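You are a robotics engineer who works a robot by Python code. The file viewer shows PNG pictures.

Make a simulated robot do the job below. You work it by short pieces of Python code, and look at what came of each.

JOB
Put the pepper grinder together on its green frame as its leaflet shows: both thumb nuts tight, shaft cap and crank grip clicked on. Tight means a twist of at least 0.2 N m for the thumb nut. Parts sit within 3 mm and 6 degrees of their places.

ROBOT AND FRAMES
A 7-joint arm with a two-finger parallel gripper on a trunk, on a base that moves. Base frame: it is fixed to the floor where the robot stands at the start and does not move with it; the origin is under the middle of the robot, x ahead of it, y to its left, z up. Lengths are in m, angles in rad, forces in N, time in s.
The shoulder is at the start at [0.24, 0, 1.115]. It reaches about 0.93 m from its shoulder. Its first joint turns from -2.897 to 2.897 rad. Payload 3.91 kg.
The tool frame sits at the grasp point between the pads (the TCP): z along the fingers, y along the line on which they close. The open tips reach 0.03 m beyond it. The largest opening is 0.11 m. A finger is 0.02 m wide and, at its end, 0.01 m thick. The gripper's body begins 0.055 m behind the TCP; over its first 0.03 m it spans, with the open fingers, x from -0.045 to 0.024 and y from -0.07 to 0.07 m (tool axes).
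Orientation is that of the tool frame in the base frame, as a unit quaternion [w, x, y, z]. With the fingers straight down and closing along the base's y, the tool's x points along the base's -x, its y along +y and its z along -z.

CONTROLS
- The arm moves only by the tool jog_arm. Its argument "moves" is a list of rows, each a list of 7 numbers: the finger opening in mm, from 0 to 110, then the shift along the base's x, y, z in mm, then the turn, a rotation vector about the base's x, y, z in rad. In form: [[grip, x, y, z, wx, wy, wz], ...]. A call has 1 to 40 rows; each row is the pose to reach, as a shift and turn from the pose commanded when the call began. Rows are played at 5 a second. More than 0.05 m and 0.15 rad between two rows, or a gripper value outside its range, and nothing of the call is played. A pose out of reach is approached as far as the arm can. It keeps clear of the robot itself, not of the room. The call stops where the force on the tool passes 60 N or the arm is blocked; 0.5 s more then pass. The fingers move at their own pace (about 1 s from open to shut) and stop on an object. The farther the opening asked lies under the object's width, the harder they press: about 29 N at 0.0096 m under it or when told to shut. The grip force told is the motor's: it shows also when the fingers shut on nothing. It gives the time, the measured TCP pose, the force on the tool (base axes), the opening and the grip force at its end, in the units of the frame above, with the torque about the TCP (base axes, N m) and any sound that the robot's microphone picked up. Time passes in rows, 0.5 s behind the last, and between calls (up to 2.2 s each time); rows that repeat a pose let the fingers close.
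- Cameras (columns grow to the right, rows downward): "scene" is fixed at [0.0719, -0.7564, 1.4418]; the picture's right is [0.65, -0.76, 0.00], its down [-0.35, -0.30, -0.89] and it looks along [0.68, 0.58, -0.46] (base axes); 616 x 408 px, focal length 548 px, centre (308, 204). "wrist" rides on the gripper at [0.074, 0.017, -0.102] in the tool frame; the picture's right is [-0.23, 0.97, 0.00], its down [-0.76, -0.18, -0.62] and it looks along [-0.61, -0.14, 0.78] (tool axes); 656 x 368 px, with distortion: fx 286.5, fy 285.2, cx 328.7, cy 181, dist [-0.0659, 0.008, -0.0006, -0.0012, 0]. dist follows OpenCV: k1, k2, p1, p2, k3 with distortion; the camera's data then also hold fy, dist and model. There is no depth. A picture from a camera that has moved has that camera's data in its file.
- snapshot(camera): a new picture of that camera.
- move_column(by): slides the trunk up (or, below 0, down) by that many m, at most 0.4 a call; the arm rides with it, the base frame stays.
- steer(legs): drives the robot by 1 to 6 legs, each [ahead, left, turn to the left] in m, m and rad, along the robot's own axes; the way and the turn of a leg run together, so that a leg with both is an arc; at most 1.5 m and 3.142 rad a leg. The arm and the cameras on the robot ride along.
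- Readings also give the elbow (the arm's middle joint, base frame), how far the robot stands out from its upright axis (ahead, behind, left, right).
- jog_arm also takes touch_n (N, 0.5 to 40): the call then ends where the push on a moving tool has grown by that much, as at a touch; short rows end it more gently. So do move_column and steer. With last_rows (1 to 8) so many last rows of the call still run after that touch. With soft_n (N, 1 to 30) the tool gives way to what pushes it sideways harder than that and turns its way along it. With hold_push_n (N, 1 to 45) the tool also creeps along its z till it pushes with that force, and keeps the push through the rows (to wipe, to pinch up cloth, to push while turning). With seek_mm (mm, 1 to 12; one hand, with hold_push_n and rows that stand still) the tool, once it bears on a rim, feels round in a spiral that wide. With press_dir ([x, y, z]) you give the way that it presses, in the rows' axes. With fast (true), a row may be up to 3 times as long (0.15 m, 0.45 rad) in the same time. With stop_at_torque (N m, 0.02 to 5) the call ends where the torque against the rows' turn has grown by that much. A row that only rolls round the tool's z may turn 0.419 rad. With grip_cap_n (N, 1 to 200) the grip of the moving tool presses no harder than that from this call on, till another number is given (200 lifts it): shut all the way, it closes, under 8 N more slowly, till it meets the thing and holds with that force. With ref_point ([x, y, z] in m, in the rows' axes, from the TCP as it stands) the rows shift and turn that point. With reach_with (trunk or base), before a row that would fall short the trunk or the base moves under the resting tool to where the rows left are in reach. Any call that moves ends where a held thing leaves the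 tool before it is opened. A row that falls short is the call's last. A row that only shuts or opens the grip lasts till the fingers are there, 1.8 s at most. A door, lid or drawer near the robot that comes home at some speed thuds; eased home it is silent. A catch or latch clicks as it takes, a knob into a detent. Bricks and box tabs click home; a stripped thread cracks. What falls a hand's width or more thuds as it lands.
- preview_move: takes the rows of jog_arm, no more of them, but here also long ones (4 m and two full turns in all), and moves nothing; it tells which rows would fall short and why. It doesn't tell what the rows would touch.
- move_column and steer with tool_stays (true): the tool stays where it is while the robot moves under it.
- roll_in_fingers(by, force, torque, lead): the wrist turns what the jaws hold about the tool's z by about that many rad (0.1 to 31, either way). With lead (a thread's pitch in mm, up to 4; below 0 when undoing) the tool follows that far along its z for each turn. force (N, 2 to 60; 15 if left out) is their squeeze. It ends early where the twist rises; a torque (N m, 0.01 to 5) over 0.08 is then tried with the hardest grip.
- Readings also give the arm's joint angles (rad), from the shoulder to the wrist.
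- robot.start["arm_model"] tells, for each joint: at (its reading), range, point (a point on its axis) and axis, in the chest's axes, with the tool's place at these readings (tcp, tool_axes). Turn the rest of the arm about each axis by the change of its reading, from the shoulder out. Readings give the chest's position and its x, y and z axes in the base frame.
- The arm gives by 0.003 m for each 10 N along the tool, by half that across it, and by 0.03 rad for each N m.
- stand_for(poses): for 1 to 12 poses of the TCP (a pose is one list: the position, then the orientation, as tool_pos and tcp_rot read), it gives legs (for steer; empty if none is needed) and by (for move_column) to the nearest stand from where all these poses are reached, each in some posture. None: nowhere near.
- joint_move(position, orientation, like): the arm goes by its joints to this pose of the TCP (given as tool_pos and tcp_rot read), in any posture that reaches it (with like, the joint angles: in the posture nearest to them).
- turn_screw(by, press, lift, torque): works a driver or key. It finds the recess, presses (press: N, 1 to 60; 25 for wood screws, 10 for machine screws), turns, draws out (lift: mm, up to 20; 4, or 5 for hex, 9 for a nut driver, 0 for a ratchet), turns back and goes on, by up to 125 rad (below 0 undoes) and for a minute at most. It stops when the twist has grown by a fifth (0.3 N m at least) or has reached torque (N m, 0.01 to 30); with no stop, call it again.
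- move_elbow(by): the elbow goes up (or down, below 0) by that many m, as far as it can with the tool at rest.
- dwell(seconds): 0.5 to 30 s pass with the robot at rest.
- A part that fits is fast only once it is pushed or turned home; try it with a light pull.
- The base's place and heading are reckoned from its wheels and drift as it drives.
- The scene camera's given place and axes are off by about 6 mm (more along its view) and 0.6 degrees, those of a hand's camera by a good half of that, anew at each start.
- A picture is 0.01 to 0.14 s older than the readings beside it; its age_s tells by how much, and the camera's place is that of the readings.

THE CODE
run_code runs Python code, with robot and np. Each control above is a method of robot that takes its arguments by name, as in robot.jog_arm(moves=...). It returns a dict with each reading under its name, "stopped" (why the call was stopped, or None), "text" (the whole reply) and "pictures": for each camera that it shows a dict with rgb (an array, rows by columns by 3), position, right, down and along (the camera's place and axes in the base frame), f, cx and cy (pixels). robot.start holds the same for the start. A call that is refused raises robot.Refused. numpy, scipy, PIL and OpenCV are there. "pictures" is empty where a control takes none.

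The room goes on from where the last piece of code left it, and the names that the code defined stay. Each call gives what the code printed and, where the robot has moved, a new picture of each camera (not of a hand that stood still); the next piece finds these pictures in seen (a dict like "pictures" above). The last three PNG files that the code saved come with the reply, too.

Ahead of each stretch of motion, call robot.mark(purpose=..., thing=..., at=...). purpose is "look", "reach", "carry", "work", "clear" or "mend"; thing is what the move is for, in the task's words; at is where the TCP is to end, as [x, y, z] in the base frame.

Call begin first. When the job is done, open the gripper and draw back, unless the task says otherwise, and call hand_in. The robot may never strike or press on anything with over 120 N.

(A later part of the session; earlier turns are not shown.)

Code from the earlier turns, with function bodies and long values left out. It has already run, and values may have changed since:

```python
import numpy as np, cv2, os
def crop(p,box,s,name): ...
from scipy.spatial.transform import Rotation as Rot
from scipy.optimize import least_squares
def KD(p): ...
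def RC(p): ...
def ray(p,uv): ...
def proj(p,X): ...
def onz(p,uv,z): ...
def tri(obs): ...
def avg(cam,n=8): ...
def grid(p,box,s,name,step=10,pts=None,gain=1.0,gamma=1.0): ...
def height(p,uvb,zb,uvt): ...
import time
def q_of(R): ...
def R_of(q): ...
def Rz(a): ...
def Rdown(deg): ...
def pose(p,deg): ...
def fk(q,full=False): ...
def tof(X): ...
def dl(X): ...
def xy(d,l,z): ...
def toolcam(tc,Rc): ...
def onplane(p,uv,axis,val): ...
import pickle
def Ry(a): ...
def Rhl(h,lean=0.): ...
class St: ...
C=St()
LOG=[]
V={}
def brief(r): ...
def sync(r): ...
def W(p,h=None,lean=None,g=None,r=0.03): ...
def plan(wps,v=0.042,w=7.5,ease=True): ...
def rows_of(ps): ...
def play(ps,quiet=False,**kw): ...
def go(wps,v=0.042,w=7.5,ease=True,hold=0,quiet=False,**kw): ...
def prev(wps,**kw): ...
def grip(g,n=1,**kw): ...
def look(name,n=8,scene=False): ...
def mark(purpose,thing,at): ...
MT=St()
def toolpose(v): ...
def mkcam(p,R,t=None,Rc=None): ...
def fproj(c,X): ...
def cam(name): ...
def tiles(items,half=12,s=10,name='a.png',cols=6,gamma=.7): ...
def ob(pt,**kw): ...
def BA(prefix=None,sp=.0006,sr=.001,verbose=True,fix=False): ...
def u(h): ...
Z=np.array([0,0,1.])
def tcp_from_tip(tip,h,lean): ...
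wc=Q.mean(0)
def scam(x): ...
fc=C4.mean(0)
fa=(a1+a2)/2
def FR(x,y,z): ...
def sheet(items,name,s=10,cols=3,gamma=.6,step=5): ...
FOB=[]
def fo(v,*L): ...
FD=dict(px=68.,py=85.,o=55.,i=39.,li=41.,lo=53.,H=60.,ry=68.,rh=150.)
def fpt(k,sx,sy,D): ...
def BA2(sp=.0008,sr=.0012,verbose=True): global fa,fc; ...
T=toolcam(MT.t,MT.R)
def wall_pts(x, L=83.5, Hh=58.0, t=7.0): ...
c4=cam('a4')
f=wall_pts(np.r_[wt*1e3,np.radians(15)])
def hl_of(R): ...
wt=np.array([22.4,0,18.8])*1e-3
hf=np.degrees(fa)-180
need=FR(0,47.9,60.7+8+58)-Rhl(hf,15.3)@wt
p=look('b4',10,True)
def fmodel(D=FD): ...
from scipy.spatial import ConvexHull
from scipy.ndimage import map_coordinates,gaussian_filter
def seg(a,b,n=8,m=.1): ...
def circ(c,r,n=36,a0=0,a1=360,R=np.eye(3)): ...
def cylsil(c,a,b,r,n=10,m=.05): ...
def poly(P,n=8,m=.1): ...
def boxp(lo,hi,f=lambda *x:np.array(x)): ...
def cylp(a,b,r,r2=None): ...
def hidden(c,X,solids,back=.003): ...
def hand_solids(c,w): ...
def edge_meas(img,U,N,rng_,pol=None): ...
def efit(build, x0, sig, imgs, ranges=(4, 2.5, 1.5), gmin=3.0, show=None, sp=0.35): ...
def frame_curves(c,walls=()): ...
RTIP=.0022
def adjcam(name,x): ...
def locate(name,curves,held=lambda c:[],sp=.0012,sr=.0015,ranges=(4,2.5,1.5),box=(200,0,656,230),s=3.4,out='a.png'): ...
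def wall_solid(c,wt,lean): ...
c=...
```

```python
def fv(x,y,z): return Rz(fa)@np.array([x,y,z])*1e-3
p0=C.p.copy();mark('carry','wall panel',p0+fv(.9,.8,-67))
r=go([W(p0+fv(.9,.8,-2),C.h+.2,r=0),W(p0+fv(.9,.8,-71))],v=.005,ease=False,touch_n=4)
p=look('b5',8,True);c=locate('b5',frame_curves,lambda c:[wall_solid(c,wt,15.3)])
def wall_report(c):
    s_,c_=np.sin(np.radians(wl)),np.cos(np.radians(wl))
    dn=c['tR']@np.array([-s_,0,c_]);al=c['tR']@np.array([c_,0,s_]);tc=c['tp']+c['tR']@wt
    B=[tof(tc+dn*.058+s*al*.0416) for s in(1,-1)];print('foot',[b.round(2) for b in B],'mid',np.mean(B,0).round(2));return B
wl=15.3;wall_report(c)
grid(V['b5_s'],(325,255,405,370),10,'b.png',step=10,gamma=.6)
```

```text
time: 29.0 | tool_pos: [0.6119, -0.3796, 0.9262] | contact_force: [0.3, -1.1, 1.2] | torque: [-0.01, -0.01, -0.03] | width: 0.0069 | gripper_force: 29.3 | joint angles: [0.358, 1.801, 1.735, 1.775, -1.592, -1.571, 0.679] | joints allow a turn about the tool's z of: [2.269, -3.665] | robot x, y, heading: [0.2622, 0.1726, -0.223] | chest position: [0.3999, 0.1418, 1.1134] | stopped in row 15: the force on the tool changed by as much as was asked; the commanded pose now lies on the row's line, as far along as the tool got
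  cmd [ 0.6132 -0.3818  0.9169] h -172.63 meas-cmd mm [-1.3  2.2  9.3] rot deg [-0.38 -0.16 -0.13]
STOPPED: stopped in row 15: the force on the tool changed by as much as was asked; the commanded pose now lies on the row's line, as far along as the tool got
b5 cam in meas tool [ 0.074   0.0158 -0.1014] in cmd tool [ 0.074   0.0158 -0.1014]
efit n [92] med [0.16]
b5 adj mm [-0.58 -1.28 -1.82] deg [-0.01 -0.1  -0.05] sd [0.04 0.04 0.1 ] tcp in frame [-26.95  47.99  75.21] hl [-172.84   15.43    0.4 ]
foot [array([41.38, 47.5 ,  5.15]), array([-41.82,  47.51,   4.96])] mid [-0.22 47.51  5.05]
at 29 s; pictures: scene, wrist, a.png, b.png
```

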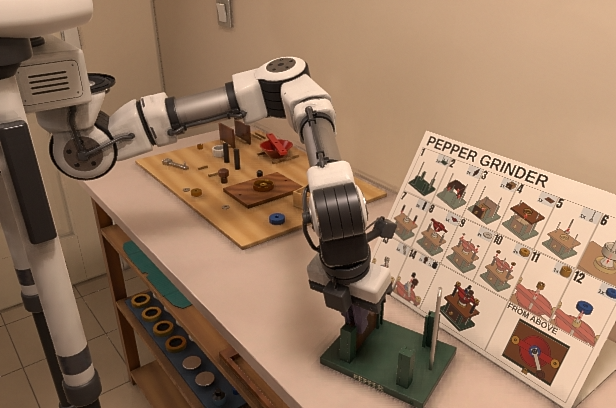

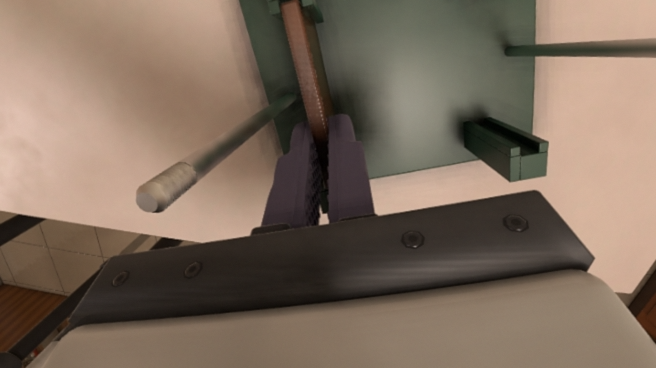

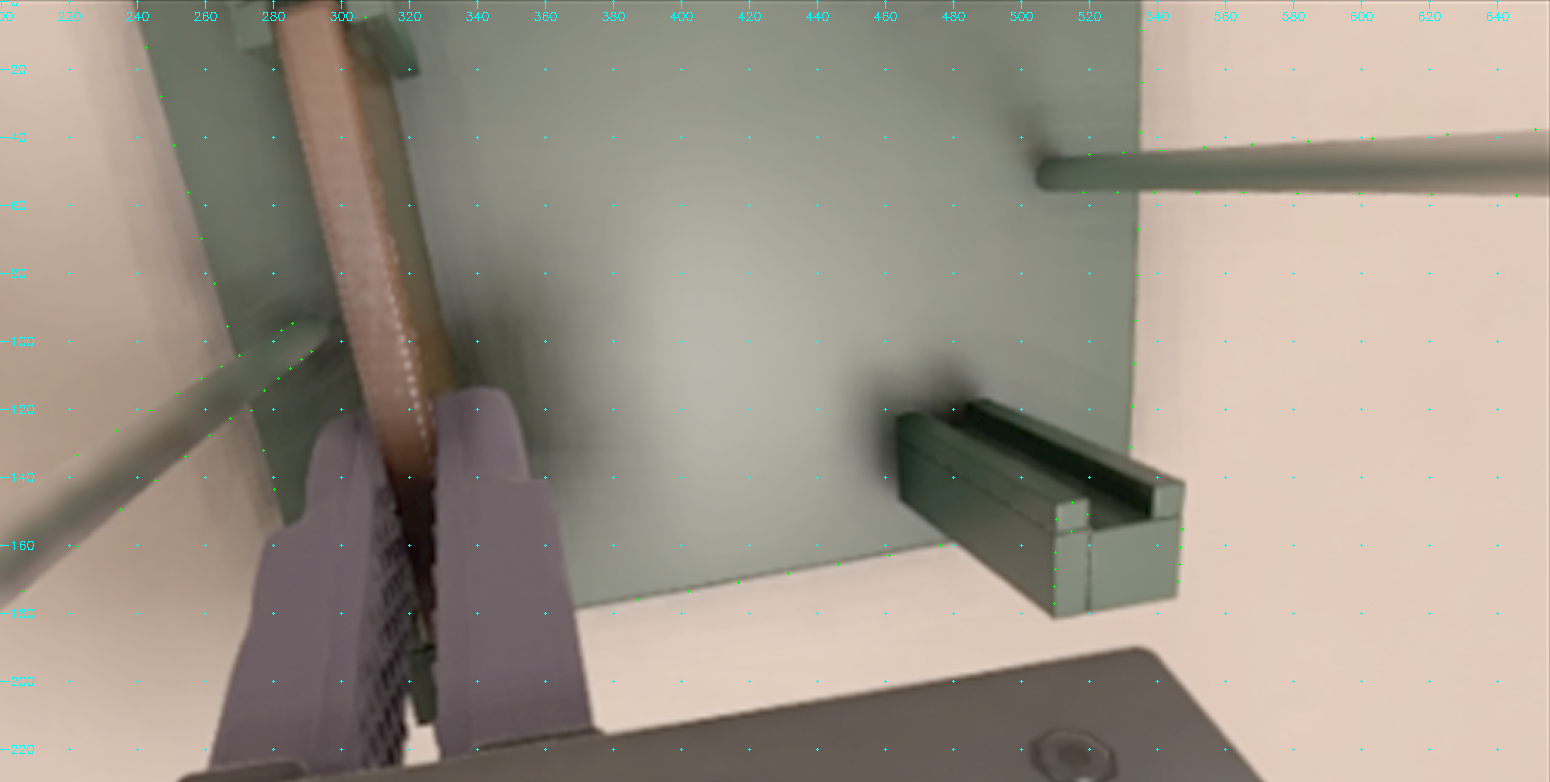

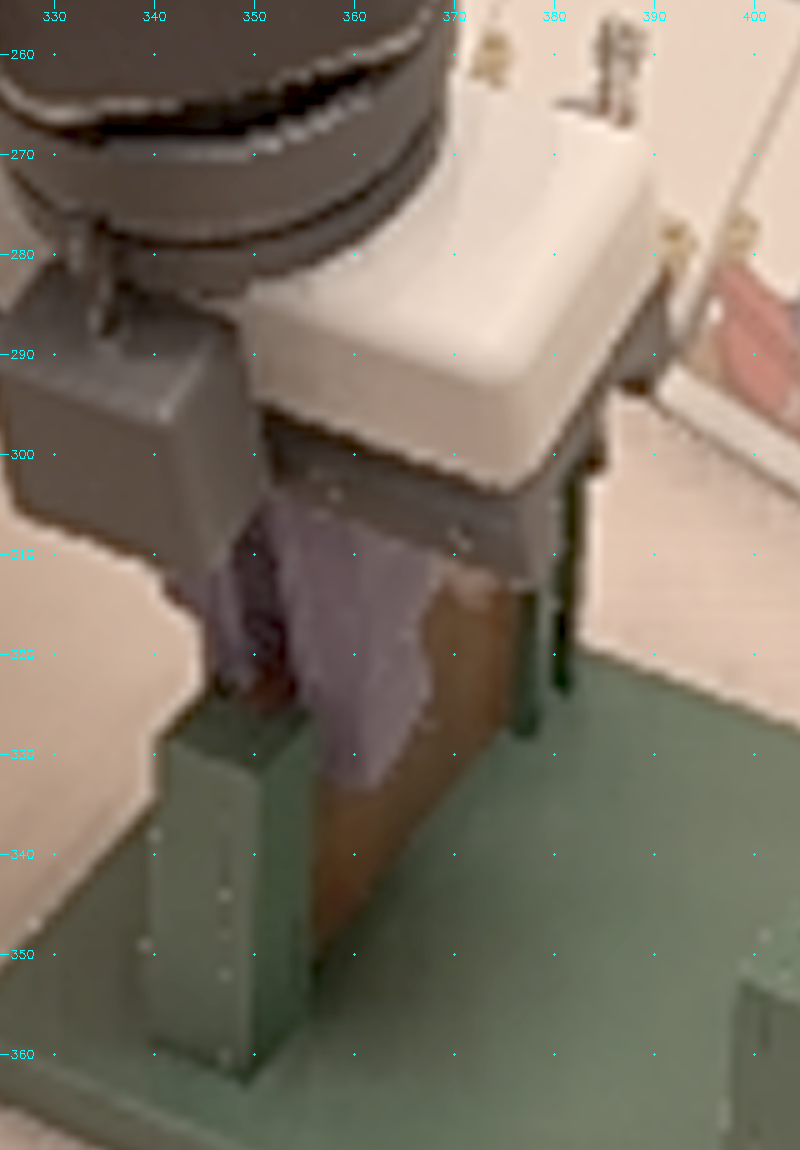

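```python
import re
def play(ps,quiet=False,**kw):
    while ps:
        ch,ps=ps[:40],ps[40:]
        p0=C.p.copy();off=np.array(C.last['tool_pos'])-C.p
        r=robot.jog_arm(moves=rows_of(ch),**kw);C.last=r
        k=len(ch)-1
        if r['stopped']:
            m=re.search(r'row (\d+)',r['text'][r['text'].find('stopped'):]); k=min(k,int(m.group(1))-1) if m else k
        C.p,C.R,C.g,C.h,C.lean=ch[k][0].copy(),ch[k][1],ch[k][2],ch[k][3],ch[k][4]
        if r['stopped']:
            Pp=np.array([p0]+[q[0] for q in ch[:k+1]]);m=np.array(r['tool_pos'])-off;best=(9,p0)
            for a,b in zip(Pp[:-1],Pp[1:]):
                t=np.clip((m-a)@(b-a)/max((b-a)@(b-a),1e-12),0,1);x=a+t*(b-a)
                if np.linalg.norm(x-m)<best[0]:best=(np.linalg.norm(x-m),x)
            C.p=best[1]
        LOG.append((C.p.copy(),C.R.copy(),{k:v for k,v in r.items() if k!='pictures'}))
        if not quiet or r['stopped']: brief(r)
        if 'hold_push_n' in kw or 'soft_n' in kw: C.p=np.array(r['tool_pos'])-off
        if r['stopped']: break
    return r
def brief(r):
    keep=[l for l in r['text'].split('\n') if not l.startswith(('elbow','stands out','chest','trunk travel','tcp_rot','robot x','joints allow'))]
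    Rm=R_of(r['tcp_rot'])
    print(' | '.join(keep)); print('  cmd',C.p,'h',round(C.h,2),'meas-cmd mm',((np.array(r['tool_pos'])-C.p)*1e3).round(1),'rot deg',np.degrees(Rot.from_matrix(Rm@C.R.T).as_rotvec()).round(2),'chest z',r['chest position'][2])
def look(name,n=8,scene=False):
    p=avg('wrist',n);r=C.last
    p.update(cp=C.p.copy(),cR=C.R.copy(),mp=np.array(r['tool_pos']),mR=R_of(r['tcp_rot']),q=np.array(r['joint angles']),width=r['width'],chest=np.array(r['chest position']))
    V[name]=p
    if scene: V[name+'_s']=avg('scene',6)
    pickle.dump(V,open('V.pkl','wb'));return p
C.p=np.array([0.6132,-0.3818,0.9266]);C.h=-172.63;C.lean=15.3;C.R=Rhl(C.h,C.lean)
p0=C.p.copy();mark('clear','wall panel',p0+fv(-8,0,125))
grip(15,1,quiet=True)
go([W(p0+fv(0,0,30),r=.01),W(p0+fv(-8,0,125),g=22)],v=.035)
p=look('b6',8,True)
c=locate('b6',frame_curves,lambda c:[boxp((-43,43,0),(43,53,61),FR)])
grid(V['b6_s'],(325,255,405,370),10,'b.png',step=10,gamma=.6)
```

```text
time: 31.7 | tool_pos: [0.6036, -0.3809, 1.0533] | contact_force: [0.3, 0.3, 0.9] | torque: [0.03, 0.01, 0.04] | width: 0.0217 | gripper_force: 0.3 | joint angles: [0.356, 1.953, 1.553, 1.695, -1.772, -1.74, 0.759]
  cmd [ 0.6053 -0.3828  1.0516] h -172.63 meas-cmd mm [-1.7  1.9  1.7] rot deg [ 0.21 -0.01 -0.28] chest z 1.1134
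efit n [139] med [0.3]
b6 adj mm [-1.33 -0.56  0.04] deg [ 0.    0.02 -0.  ] sd [0.1  0.13 0.18] tcp in frame [-34.27  47.42 203.09] hl [-172.83   15.51   -0.17]
at 32 s; pictures: scene, wrist, a.png, b.png
```

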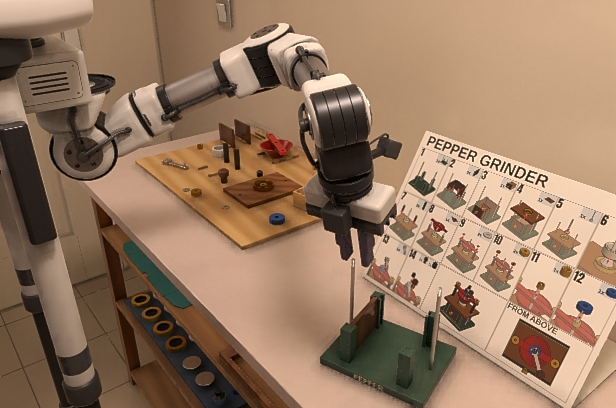

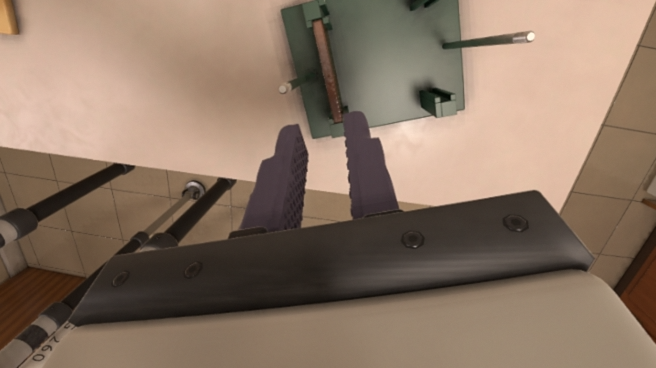

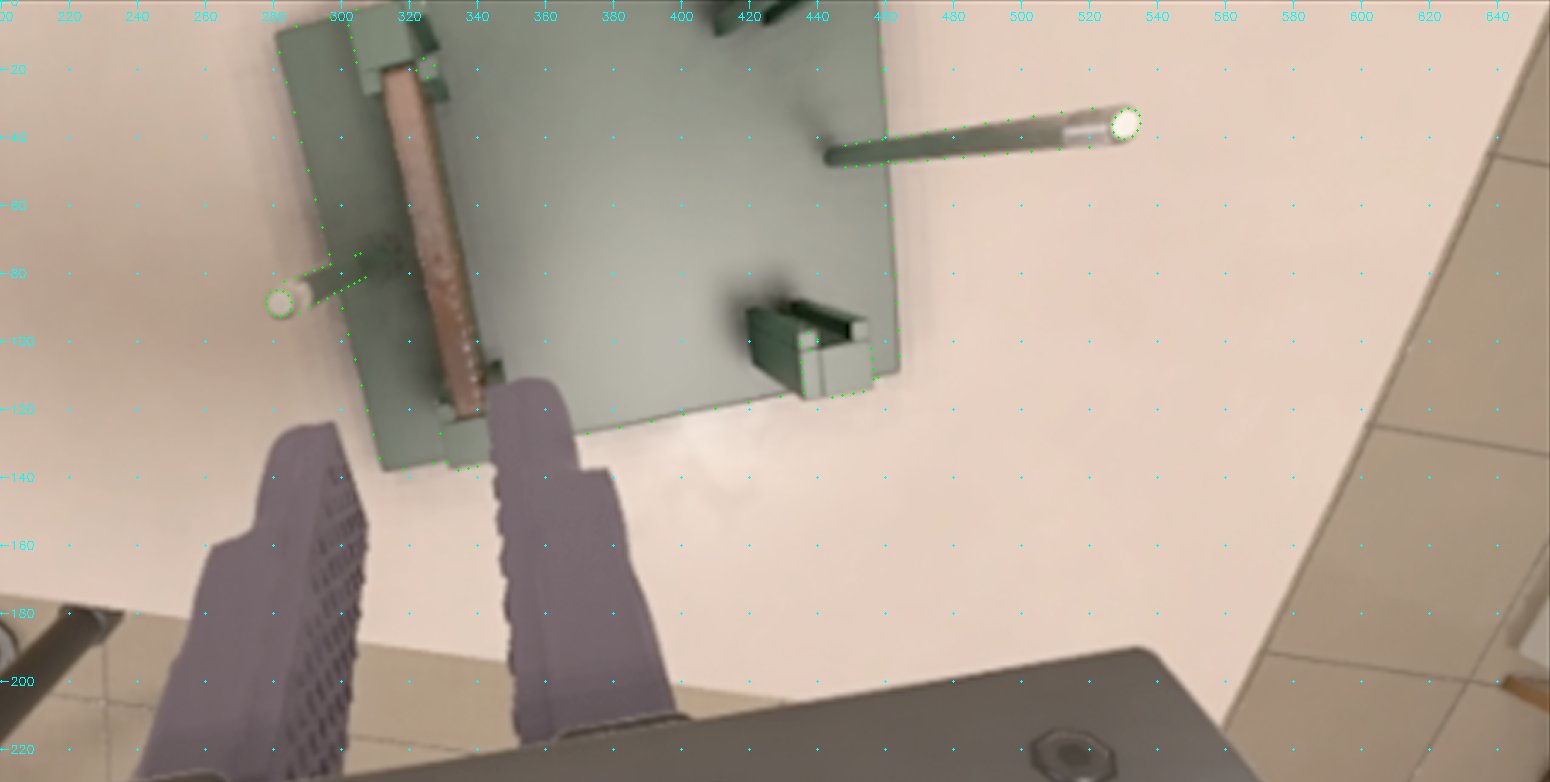

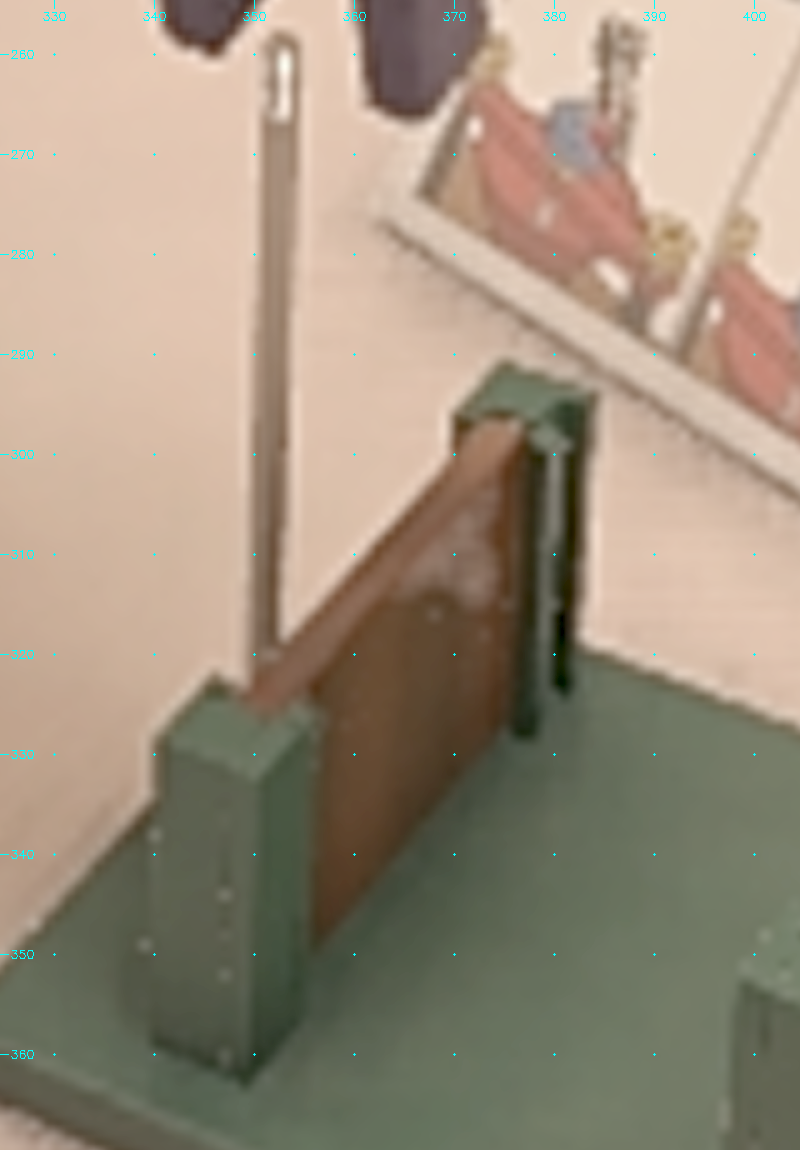

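```python
wc2=np.array([1.1546,0.4442,0.9102]);G=tcp_from_tip(wc2+.018*u(-103)-.018*Z,-103,15)
mark('reach','wall panel',G)
prev([W((0.72,-0.22,1.08),-150,r=.08),W((0.99,0.12,1.07),-115),W(G+.04*Z,-103,15),W(G)])
go([W((0.70,-0.25,1.08),-155,r=.08),W((0.99,0.12,1.07),-115,15)],quiet=True)
p=look('c0',8,True);grid(p,(0,0,656,260),2.4,'a.png',step=0,gamma=.8)
go([W(G+.075*Z+.03*u(-110),-103,r=.04),W(G+.036*Z,-103,15)])
p=look('c1',8);grid(p,(200,0,480,240),5,'b.png',step=10,gamma=.65)
```

```text
27 rows: every row is in reach
time: 38.1 | tool_pos: [1.1486, 0.4235, 0.9564] | contact_force: [-0.2, 0.3, -0.2] | torque: [0.0, 0.02, 0.02] | width: 0.0217 | gripper_force: 0.0 | joint angles: [-1.012, 1.644, 1.59, 0.829, -1.381, -1.557, 1.765]
  cmd [1.1488 0.4191 0.9572] h -103.0 meas-cmd mm [-0.2  4.4 -0.8] rot deg [ 0.07  0.1  -0.26] chest z 1.1133
at 38 s; pictures: scene, wrist, a.png, b.png
```

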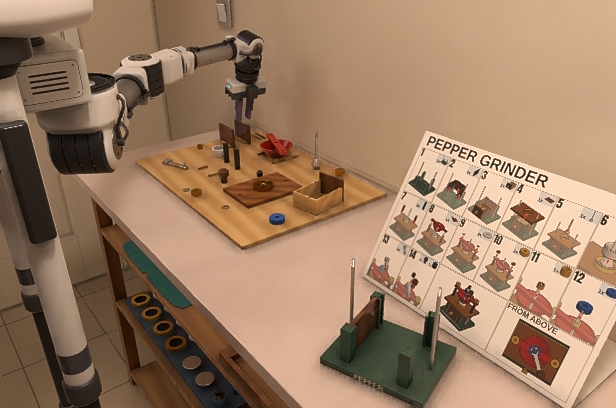

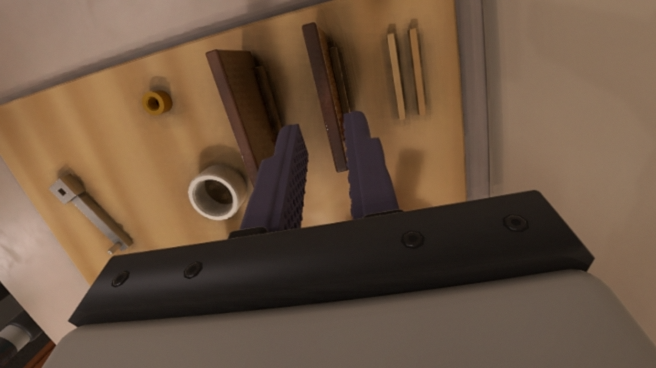

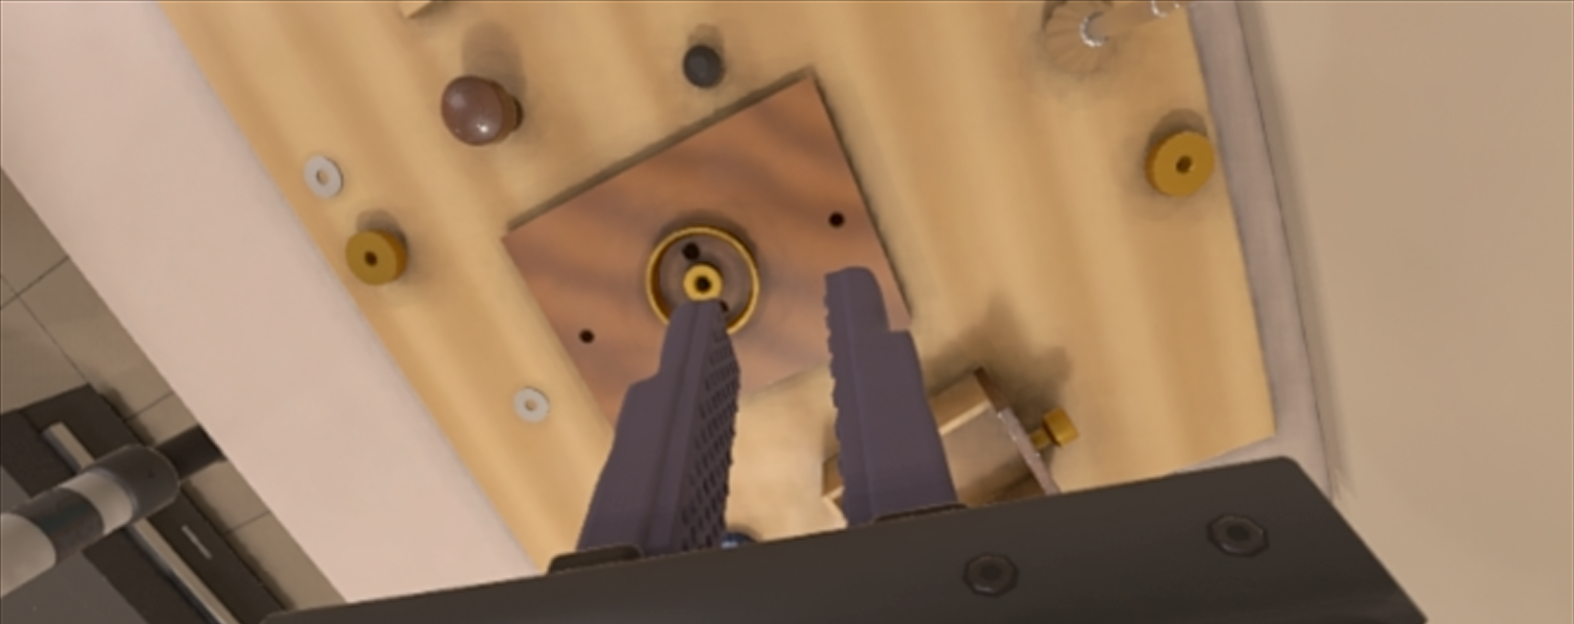

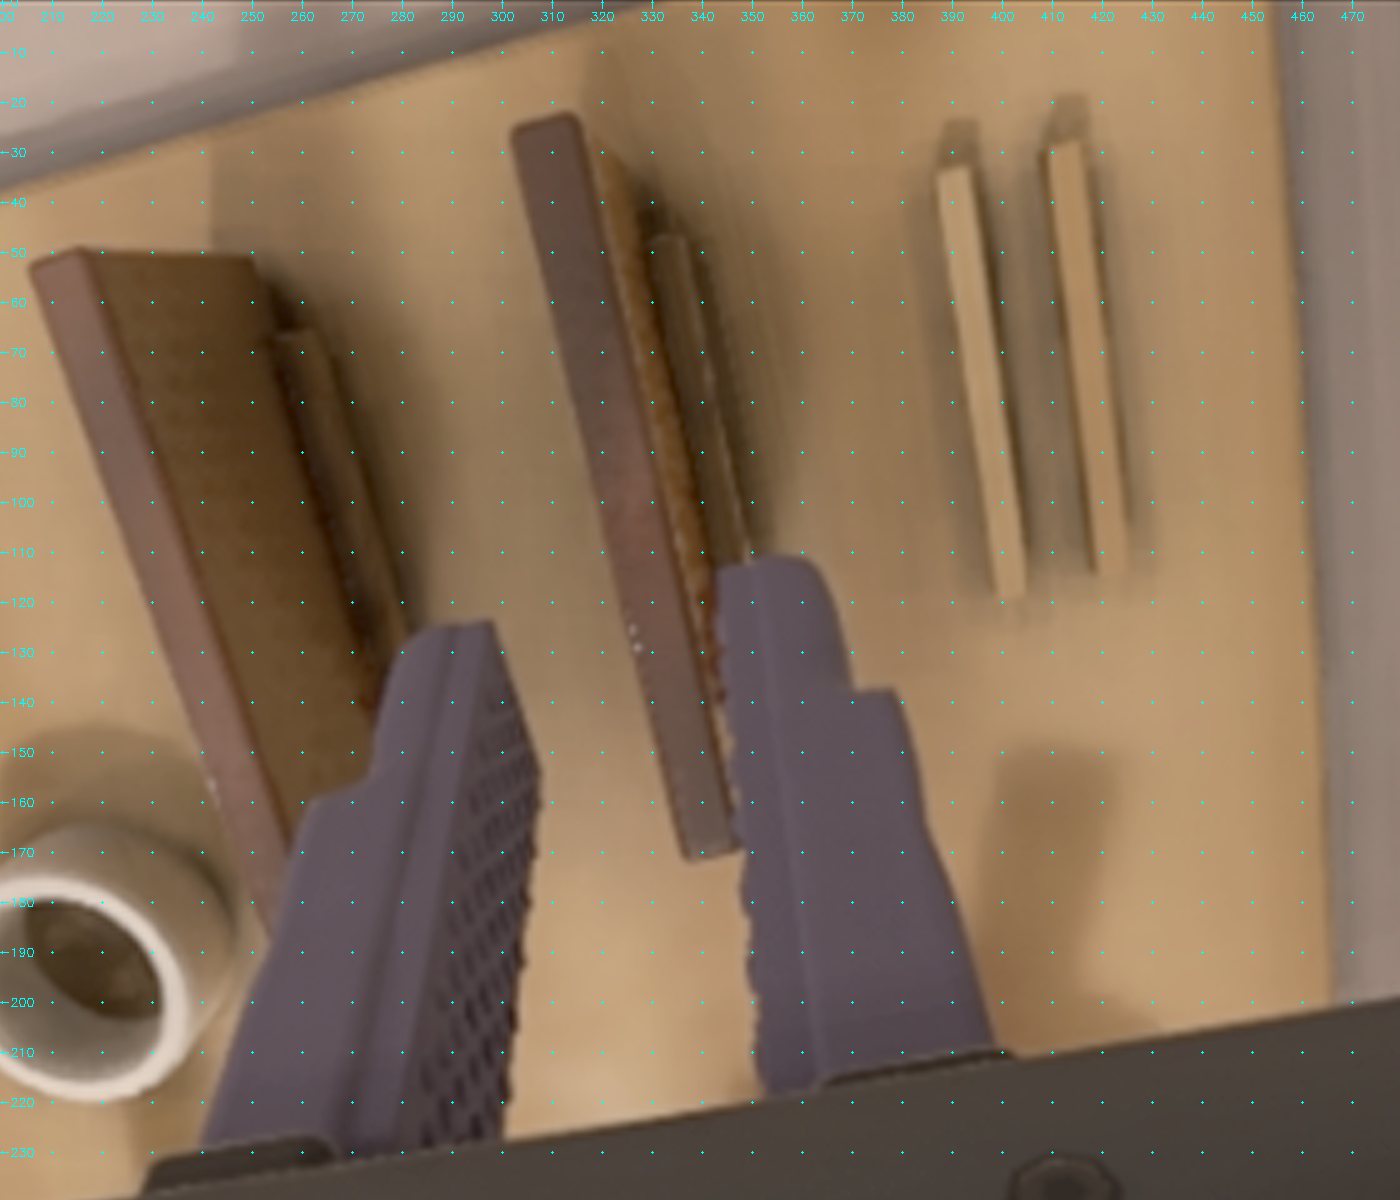

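```python
def fit_wall(name,uv4,z=.9102):
    c=cam(name);Q=np.array([onz(c,uv,z) for uv in uv4]);e=(Q[2]+Q[3]-Q[0]-Q[1])/2
    def build(x):
        f=lambda a,b:x[:3]+Rz(x[3])@np.array([a*.04155,b*.00355,0])
        return [(c,[seg(f(-1,-1),f(1,-1),24),seg(f(-1,1),f(1,1),24),seg(f(-1,-1),f(-1,1),5,.25),seg(f(1,-1),f(1,1),5,.25)],hand_solids(c,V[name]['width']))]
    x,sd,o=efit(build,np.r_[Q.mean(0),np.arctan2(e[1],e[0])],[.002,.002,.0015,.02],[V[name]['rgb']],(2,1.5))
    print('wall',x[:3],np.degrees(x[3]),'from corners',Q.mean(0),np.degrees(np.arctan2(e[1],e[0])),np.linalg.norm(e));return x[:3],np.degrees(x[3]),c
wc,wh,c=fit_wall('c1',[(301.6,25.2),(315,21.6),(347.3,169.6),(336.2,172.4)])
G=tcp_from_tip(wc+.018*u(wh)-.018*Z,wh,15);Gc=C.p+(G-c['tp']);print(G-c['tp'])
assert np.linalg.norm((G-c['tp'])[:2])<.006
mark('reach','wall panel',Gc)
go([W(Gc+.022*Z,wh,r=.005),W(Gc)],v=.015,quiet=True)
grip(0,2)
p=look('c2',8)
mark('carry','wall panel',FR(-26,-47.5,75))
go([W(Gc+.04*Z,r=.01),W(Gc+.12*Z-.06*u(-12.6)-.03*u(77),r=.06),W((0.86,0.0,1.11),-125,r=.1),W(FR(-15,-10,255),-165,r=.03),W(FR(-26,-45,232),hf,15.3)])
p=look('c3',8,True)
c=locate('c3',frame_curves,lambda c:[wall_solid(c,wt,15.3),boxp((-43,43,0),(43,53,61),FR)],box=(100,0,556,230))
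sheet([('c2',(270,0,340,60)),('c3',(270,0,340,60)),('c2',(295,150,365,210)),('c3',(295,150,365,210))],'b.png',cols=2)
```

```text
efit n [56] med [0.25]
wall [1.1555 0.4433 0.911 ] -102.78639965707201 from corners [1.1556 0.4431 0.9102] -102.8041811479431 0.0830350282726807
[ 0.0016 -0.005  -0.0341]
time: 40.7 | tool_pos: [1.1494, 0.4172, 0.9242] | contact_force: [1.0, -0.1, -0.1] | mean force: [0.37, -0.07, 0.17] | torque: [0.03, -0.02, 0.04] | width: 0.0068 | gripper_force: 28.6 | joint angles: [-1.012, 1.595, 1.599, 0.85, -1.346, -1.524, 1.726]
  cmd [1.1505 0.4141 0.9231] h -102.79 meas-cmd mm [-1.1  3.1  1.1] rot deg [0.04 0.02 0.18] chest z 1.1134
time: 47.0 | tool_pos: [0.6225, -0.4701, 1.0809] | contact_force: [-0.6, 0.4, -0.4] | torque: [0.0, 0.04, 0.0] | width: 0.0068 | gripper_force: 29.1 | joint angles: [0.576, 1.948, 1.637, 1.258, -1.728, -1.78, 0.993]
  cmd [ 0.6232 -0.4715  1.0807] h -172.83 meas-cmd mm [-0.7  1.4  0.2] rot deg [0.18 0.11 0.03] chest z 1.1146
efit n [155] med [0.28]
c3 adj mm [-1.03 -2.57 -0.86] deg [ 0.01 -0.01  0.14] sd [0.14 0.18 0.31] tcp in frame [-27.51 -44.82 230.83] hl [-172.8    15.41   -0.32]
at 47 s; pictures: scene, wrist, a.png, b.png
```

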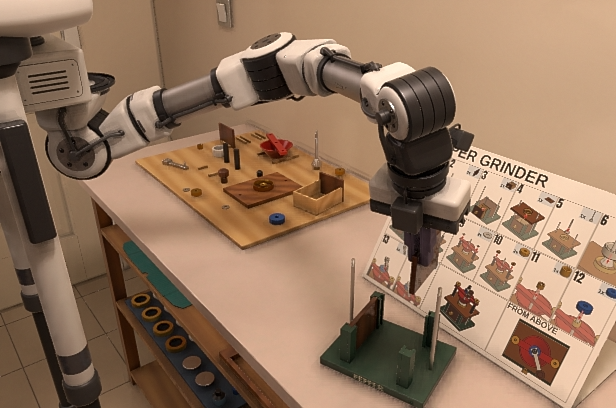

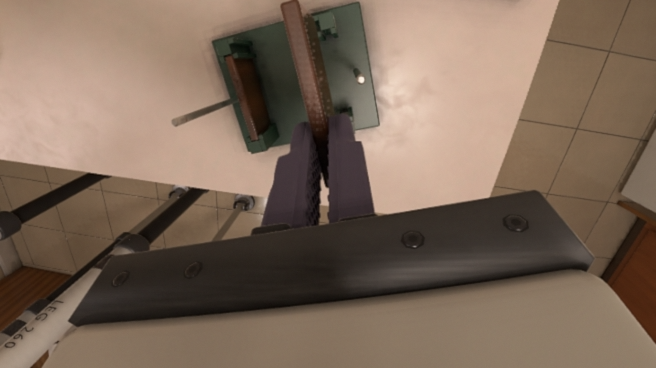

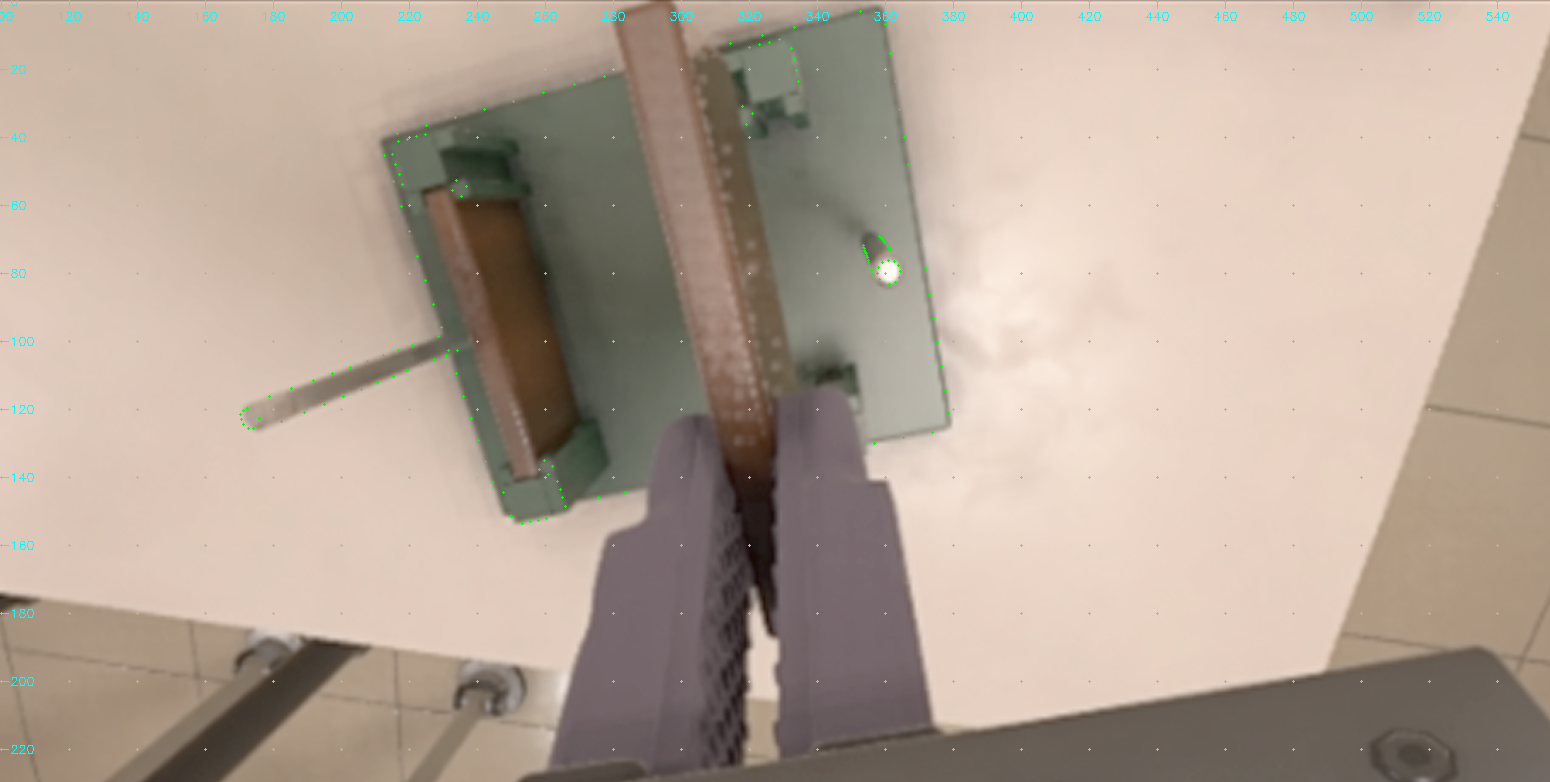

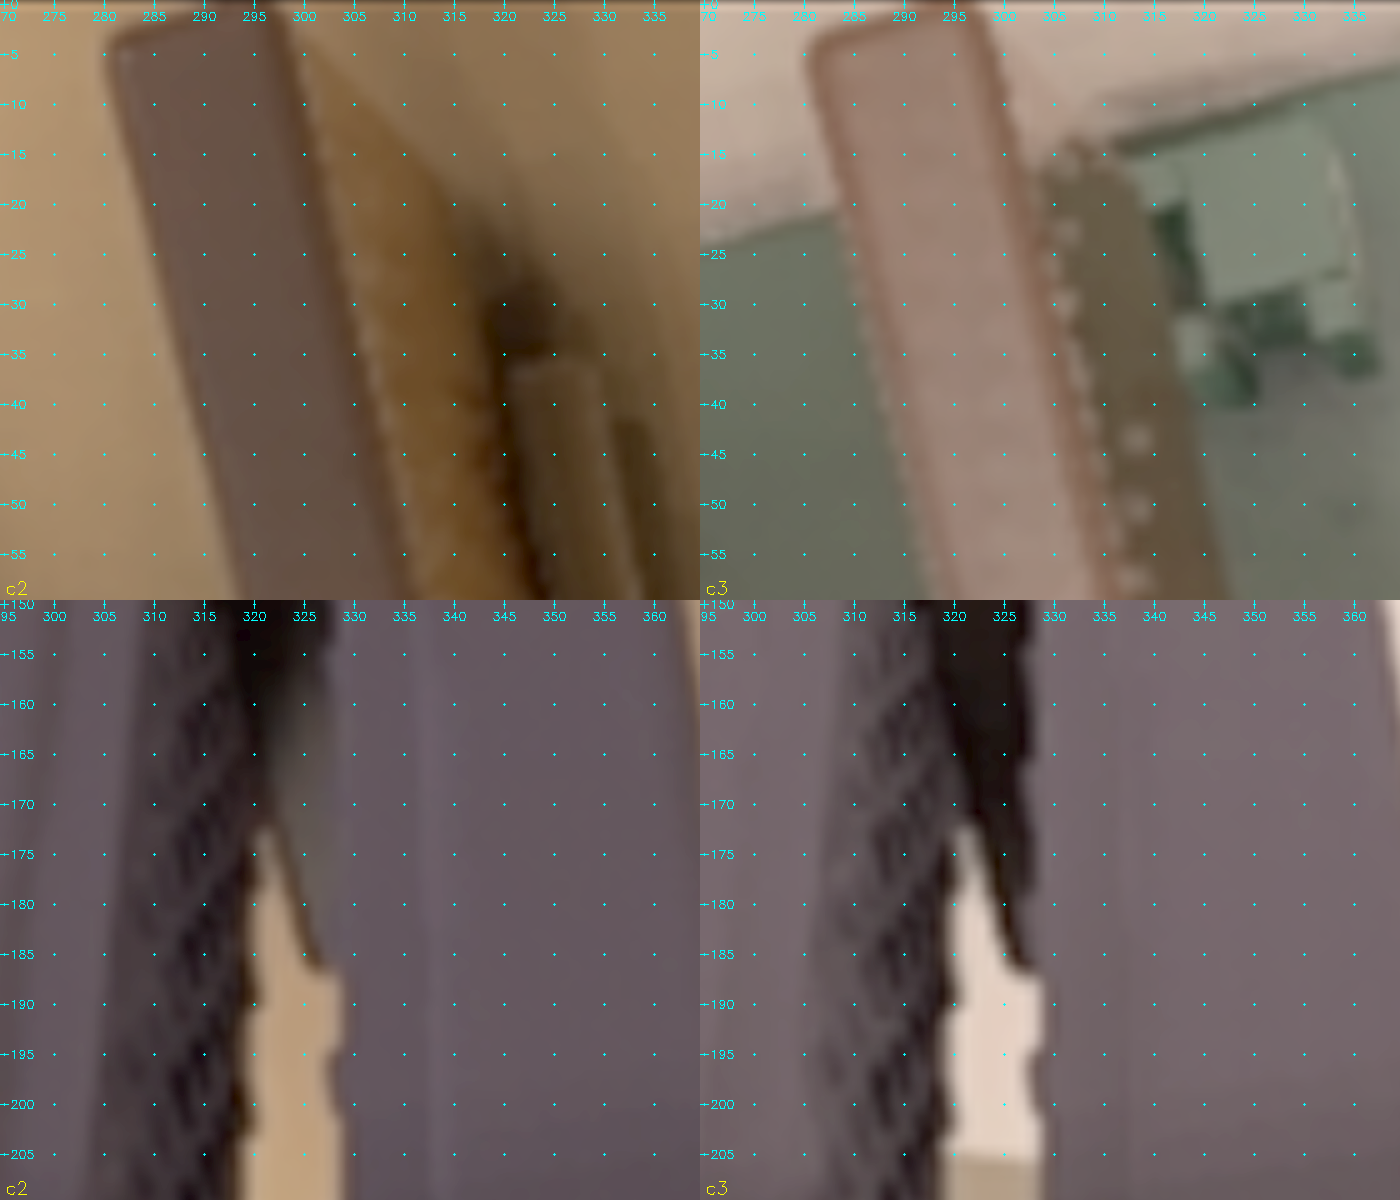

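```python
wt1=wt.copy();wt=np.array([22.9,0,19.0])*1e-3
WLs=lambda:boxp((-43,43,0),(43,53,61),FR)
def joint(views,curves,keys,extra,sp=.0009,sr=.0015,ranges=(2,1.5),mount=False):
    global fc,fa
    b=(fc.copy(),fa,dict(FD),MT.t.copy(),MT.R.copy());nk=len(keys);o=4+nk+(6 if mount else 0)
    a0=np.ravel([V[v].get('adj',np.zeros(6)) for v in views])
    def setp(x):
        global fc,fa
        fc=b[0]+x[:3];fa=b[1]+x[3]
        for i,k in enumerate(keys):FD[k]=b[2][k]+x[4+i]
        if mount: MT.t=b[3]+x[o-6:o-3];MT.R=b[4]@Rot.from_rotvec(x[o-3:o]).as_matrix()
    def build(x):
        setp(x);out=[]
        for i,v in enumerate(views):
            c=adjcam(v,x[o+6*i:o+6*i+6]);cur,sol=curves(c,v);out.append((c,cur,sol+hand_solids(c,V[v]['width'])+extra(c,v)))
        return out
    sig=np.r_[[.004]*3,.01,[2.]*nk,([.0005,.0005,.001,.002,.002,.002] if mount else []),np.tile([sp]*3+[sr]*3,len(views))]
    x,sd,oo=efit(build,np.zeros(len(sig)),sig,[V[v]['rgb'] for v in views],ranges,xs=np.r_[np.zeros(o),a0]);setp(x)
    for i,v in enumerate(views):V[v]['adj']=x[o+6*i:o+6*i+6];print(v,(V[v]['adj'][:3]*1e3).round(2),np.degrees(V[v]['adj'][3:]).round(2))
    print(fc,np.degrees(fa),(sd[:3]*1e3).round(2),{k:round(float(FD[k]),2) for k in keys},MT.t,np.degrees(x[o-3:o]) if mount else '');return oo
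import inspect
def efit(build,x0,sig,imgs,ranges=(4,2.5,1.5),gmin=3.,sp=.35,xs=None):
    x0=np.array(x0,float);x=x0.copy() if xs is None else np.array(xs,float);sig=np.array(sig,float);I=[im.astype(float) for im in imgs];n=len(sig)
    def UU(x): return [fproj(c,np.vstack([k[0] for k in cur])) for c,cur,_ in build(x)]
    for rg in ranges:
        M=[];U0=[]
        for (c,cur,sol),im in zip(build(x),I):
            X=np.vstack([k[0] for k in cur]);Tn=np.vstack([k[1] for k in cur]);U=fproj(c,X);t=fproj(c,X+Tn*1e-4)-U;t/=np.linalg.norm(t,axis=1)[:,None];N=np.c_[t[:,1],-t[:,0]]
            Xc=(X-c['position'])@c['along']
            ok=(U[:,0]>2)&(U[:,0]<im.shape[1]-3)&(U[:,1]>2)&(U[:,1]<im.shape[0]-3)&~hidden(c,X,sol)&(Xc>0)&(np.linalg.norm(X-c['position'],axis=1)<Xc*2)
            d,g=edge_meas(im,U,N,rg);ok&=g>gmin
            M.append((ok,N,d,np.sqrt(np.clip(g/12,0,1))));U0.append(U)
        J=np.zeros((sum(m[0].sum() for m in M),n))
        for j in range(n):
            xx=x.copy();xx[j]+=sig[j]*.01
            J[:,j]=np.concatenate([((U-Ua)*m[1]).sum(1)[m[0]] for U,Ua,m in zip(UU(xx),U0,M)])/.01
        d=np.concatenate([m[2][m[0]] for m in M]);w0=np.concatenate([m[3][m[0]] for m in M])**2/sp**2
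        y0=(x-x0)/sig;dy=np.zeros(n)
        for it in range(30):
            k=max(.45,rg*.85**it);e=J@dy-d;w=w0/(1+(e/k)**2)**1.5
            H=J.T@(J*w[:,None])+np.eye(n);dy=np.linalg.solve(H,J.T@(w*d)-y0)
        x=x+dy*sig
    E=np.split(J@dy-d,np.cumsum([m[0].sum() for m in M])[:-1]);sd=np.sqrt(np.diag(np.linalg.inv(H)))*sig
    print('efit n',[len(e) for e in E],'med',[round(float(np.median(np.abs(e))),2) if len(e) else None for e in E])
    return x,sd,[U[m[0]] for U,m in zip(UU(x),M)]
def ex(c,v):
    S=[]
    if v in('b1','b2','b3','b4','b5'):S.append(wall_solid(c,wt1,15.3))
    else:S.append(WLs())
    if v in('c3','c4'):S.append(wall_solid(c,wt,15.3))
    return S
FD['rr']=3.0
def frame_curves(c,v=None):
    D=FD;o,i,H=D['o'],D['i'],D['H'];lw=4.4
    Rf=Rz(fa);FR=lambda x,y,z:fc+Rf@np.array([x,y,z])*1e-3
    cur=poly([FR(sx*D['px'],sy*D['py'],0) for sx,sy in((1,1),(1,-1),(-1,-1),(-1,1))],20,.04);sol=[]
    for sx in(1,-1):
        for sy in(1,-1):
            f=lambda x,y,z=H:FR(sx*x,sy*y,z)
            cur+=[seg(f(o,i+lw),f(o,o),4,.2),seg(f(i+lw,o),f(o,o),4,.2)]
            if sx<0:cur+=[seg(f(i+lw,i),f(o,i),4,.2)]
            cur+=poly([f(i,i),f(i+lw,i),f(i+lw,i+lw),f(i,i+lw)],1,.5)
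            sol.append(boxp((i-1,i-1,0),(o+1,o+1,H-.5),f))
    for s in(1,-1):
        cur+=cylsil(c,FR(0,s*D['ry'],5),FR(0,s*D['ry'],D['rh']-3),D['rr']*1e-3,14)
        cur.append(circ(FR(0,s*D['ry'],D['rh']),RTIP,12))
    return cur,sol
t=time.time();oo=joint(['b1','b2','b3','b4','b5','b6','c3'],frame_curves,['px','py','o','i','H','ry','rh','rr'],ex);print(time.time()-t)
wl=15.3;wall_report(cam('c3'));_=wall_report(cam('b5'))
```

```text
efit n [24, 128, 108, 123, 97, 148, 166] med [0.09, 0.17, 0.13, 0.1, 0.12, 0.13, 0.14]
b1 [ 0.82  0.71 -0.28] [ 0.02 -0.05  0.  ]
b2 [-0.2   0.21 -0.15] [0.01 0.03 0.02]
b3 [1.25 0.29 0.01] [-0.02 -0.11 -0.06]
b4 [-0.65  0.46  0.1 ] [ 0.02  0.03 -0.01]
b5 [ 0.   -0.46 -0.29] [-0.03 -0.09 -0.01]
b6 [-0.59  0.15  0.51] [ 0.02  0.05 -0.01]
c3 [-0.68 -1.41  0.01] [ 0.02 -0.06  0.08]
[ 0.6441 -0.4227  0.8504] 7.174608645335659 [0.36 0.36 1.16] {'px': 68.35, 'py': 85.51, 'o': 56.34, 'i': 38.45, 'H': 61.64, 'ry': 68.61, 'rh': 150.16, 'rr': 2.88} [ 0.0717  0.0186 -0.1015] 
1.5390241146087646
foot [array([ 41.05, -44.17, 159.91]), array([-42.15, -44.12, 159.67])] mid [ -0.55 -44.15 159.79]
foot [array([41.75, 47.47,  4.9 ]), array([-41.45,  47.42,   4.73])] mid [ 0.15 47.44  4.81]
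at 47 s; pictures: none, as the robot has not moved
```

```python
GY=47.4;hf=np.degrees(fa)-180
c=cam('c3');B=wall_report(c);m=np.mean(B,0);d=np.array([0,-GY,71])-m
go([W(C.p+fv(d[0],d[1],-15),r=.01),W(C.p+fv(*d))],v=.025)
p=look('c4',8,True)
c=locate('c4',frame_curves,lambda c:ex(c,'c4'),box=(0,0,456,230));B=wall_report(c)
```

```text
foot [array([ 41.05, -44.17, 159.91]), array([-42.15, -44.12, 159.67])] mid [ -0.55 -44.15 159.79]
time: 48.7 | tool_pos: [0.6252, -0.4722, 0.9929] | contact_force: [0.7, -0.3, 1.0] | torque: [-0.03, 0.02, -0.02] | width: 0.0068 | gripper_force: 28.9 | joint angles: [0.56, 1.836, 1.705, 1.337, -1.649, -1.67, 0.929]
  cmd [ 0.6242 -0.4746  0.9919] h -172.83 meas-cmd mm [1.  2.4 1. ] rot deg [0.18 0.11 0.03] chest z 1.1141
efit n [131] med [0.14]
c4 adj mm [ 0.45 -1.75  0.16] deg [ 0.06 -0.02  0.  ] sd [0.05 0.05 0.1 ] tcp in frame [-26.38 -46.17 141.11] hl [-172.83   15.45   -0.3 ]
foot [array([ 42.5 , -45.81,  71.  ]), array([-40.7 , -45.8 ,  70.79])] mid [  0.9  -45.81  70.89]
at 49 s; pictures: scene, wrist, a.png
```

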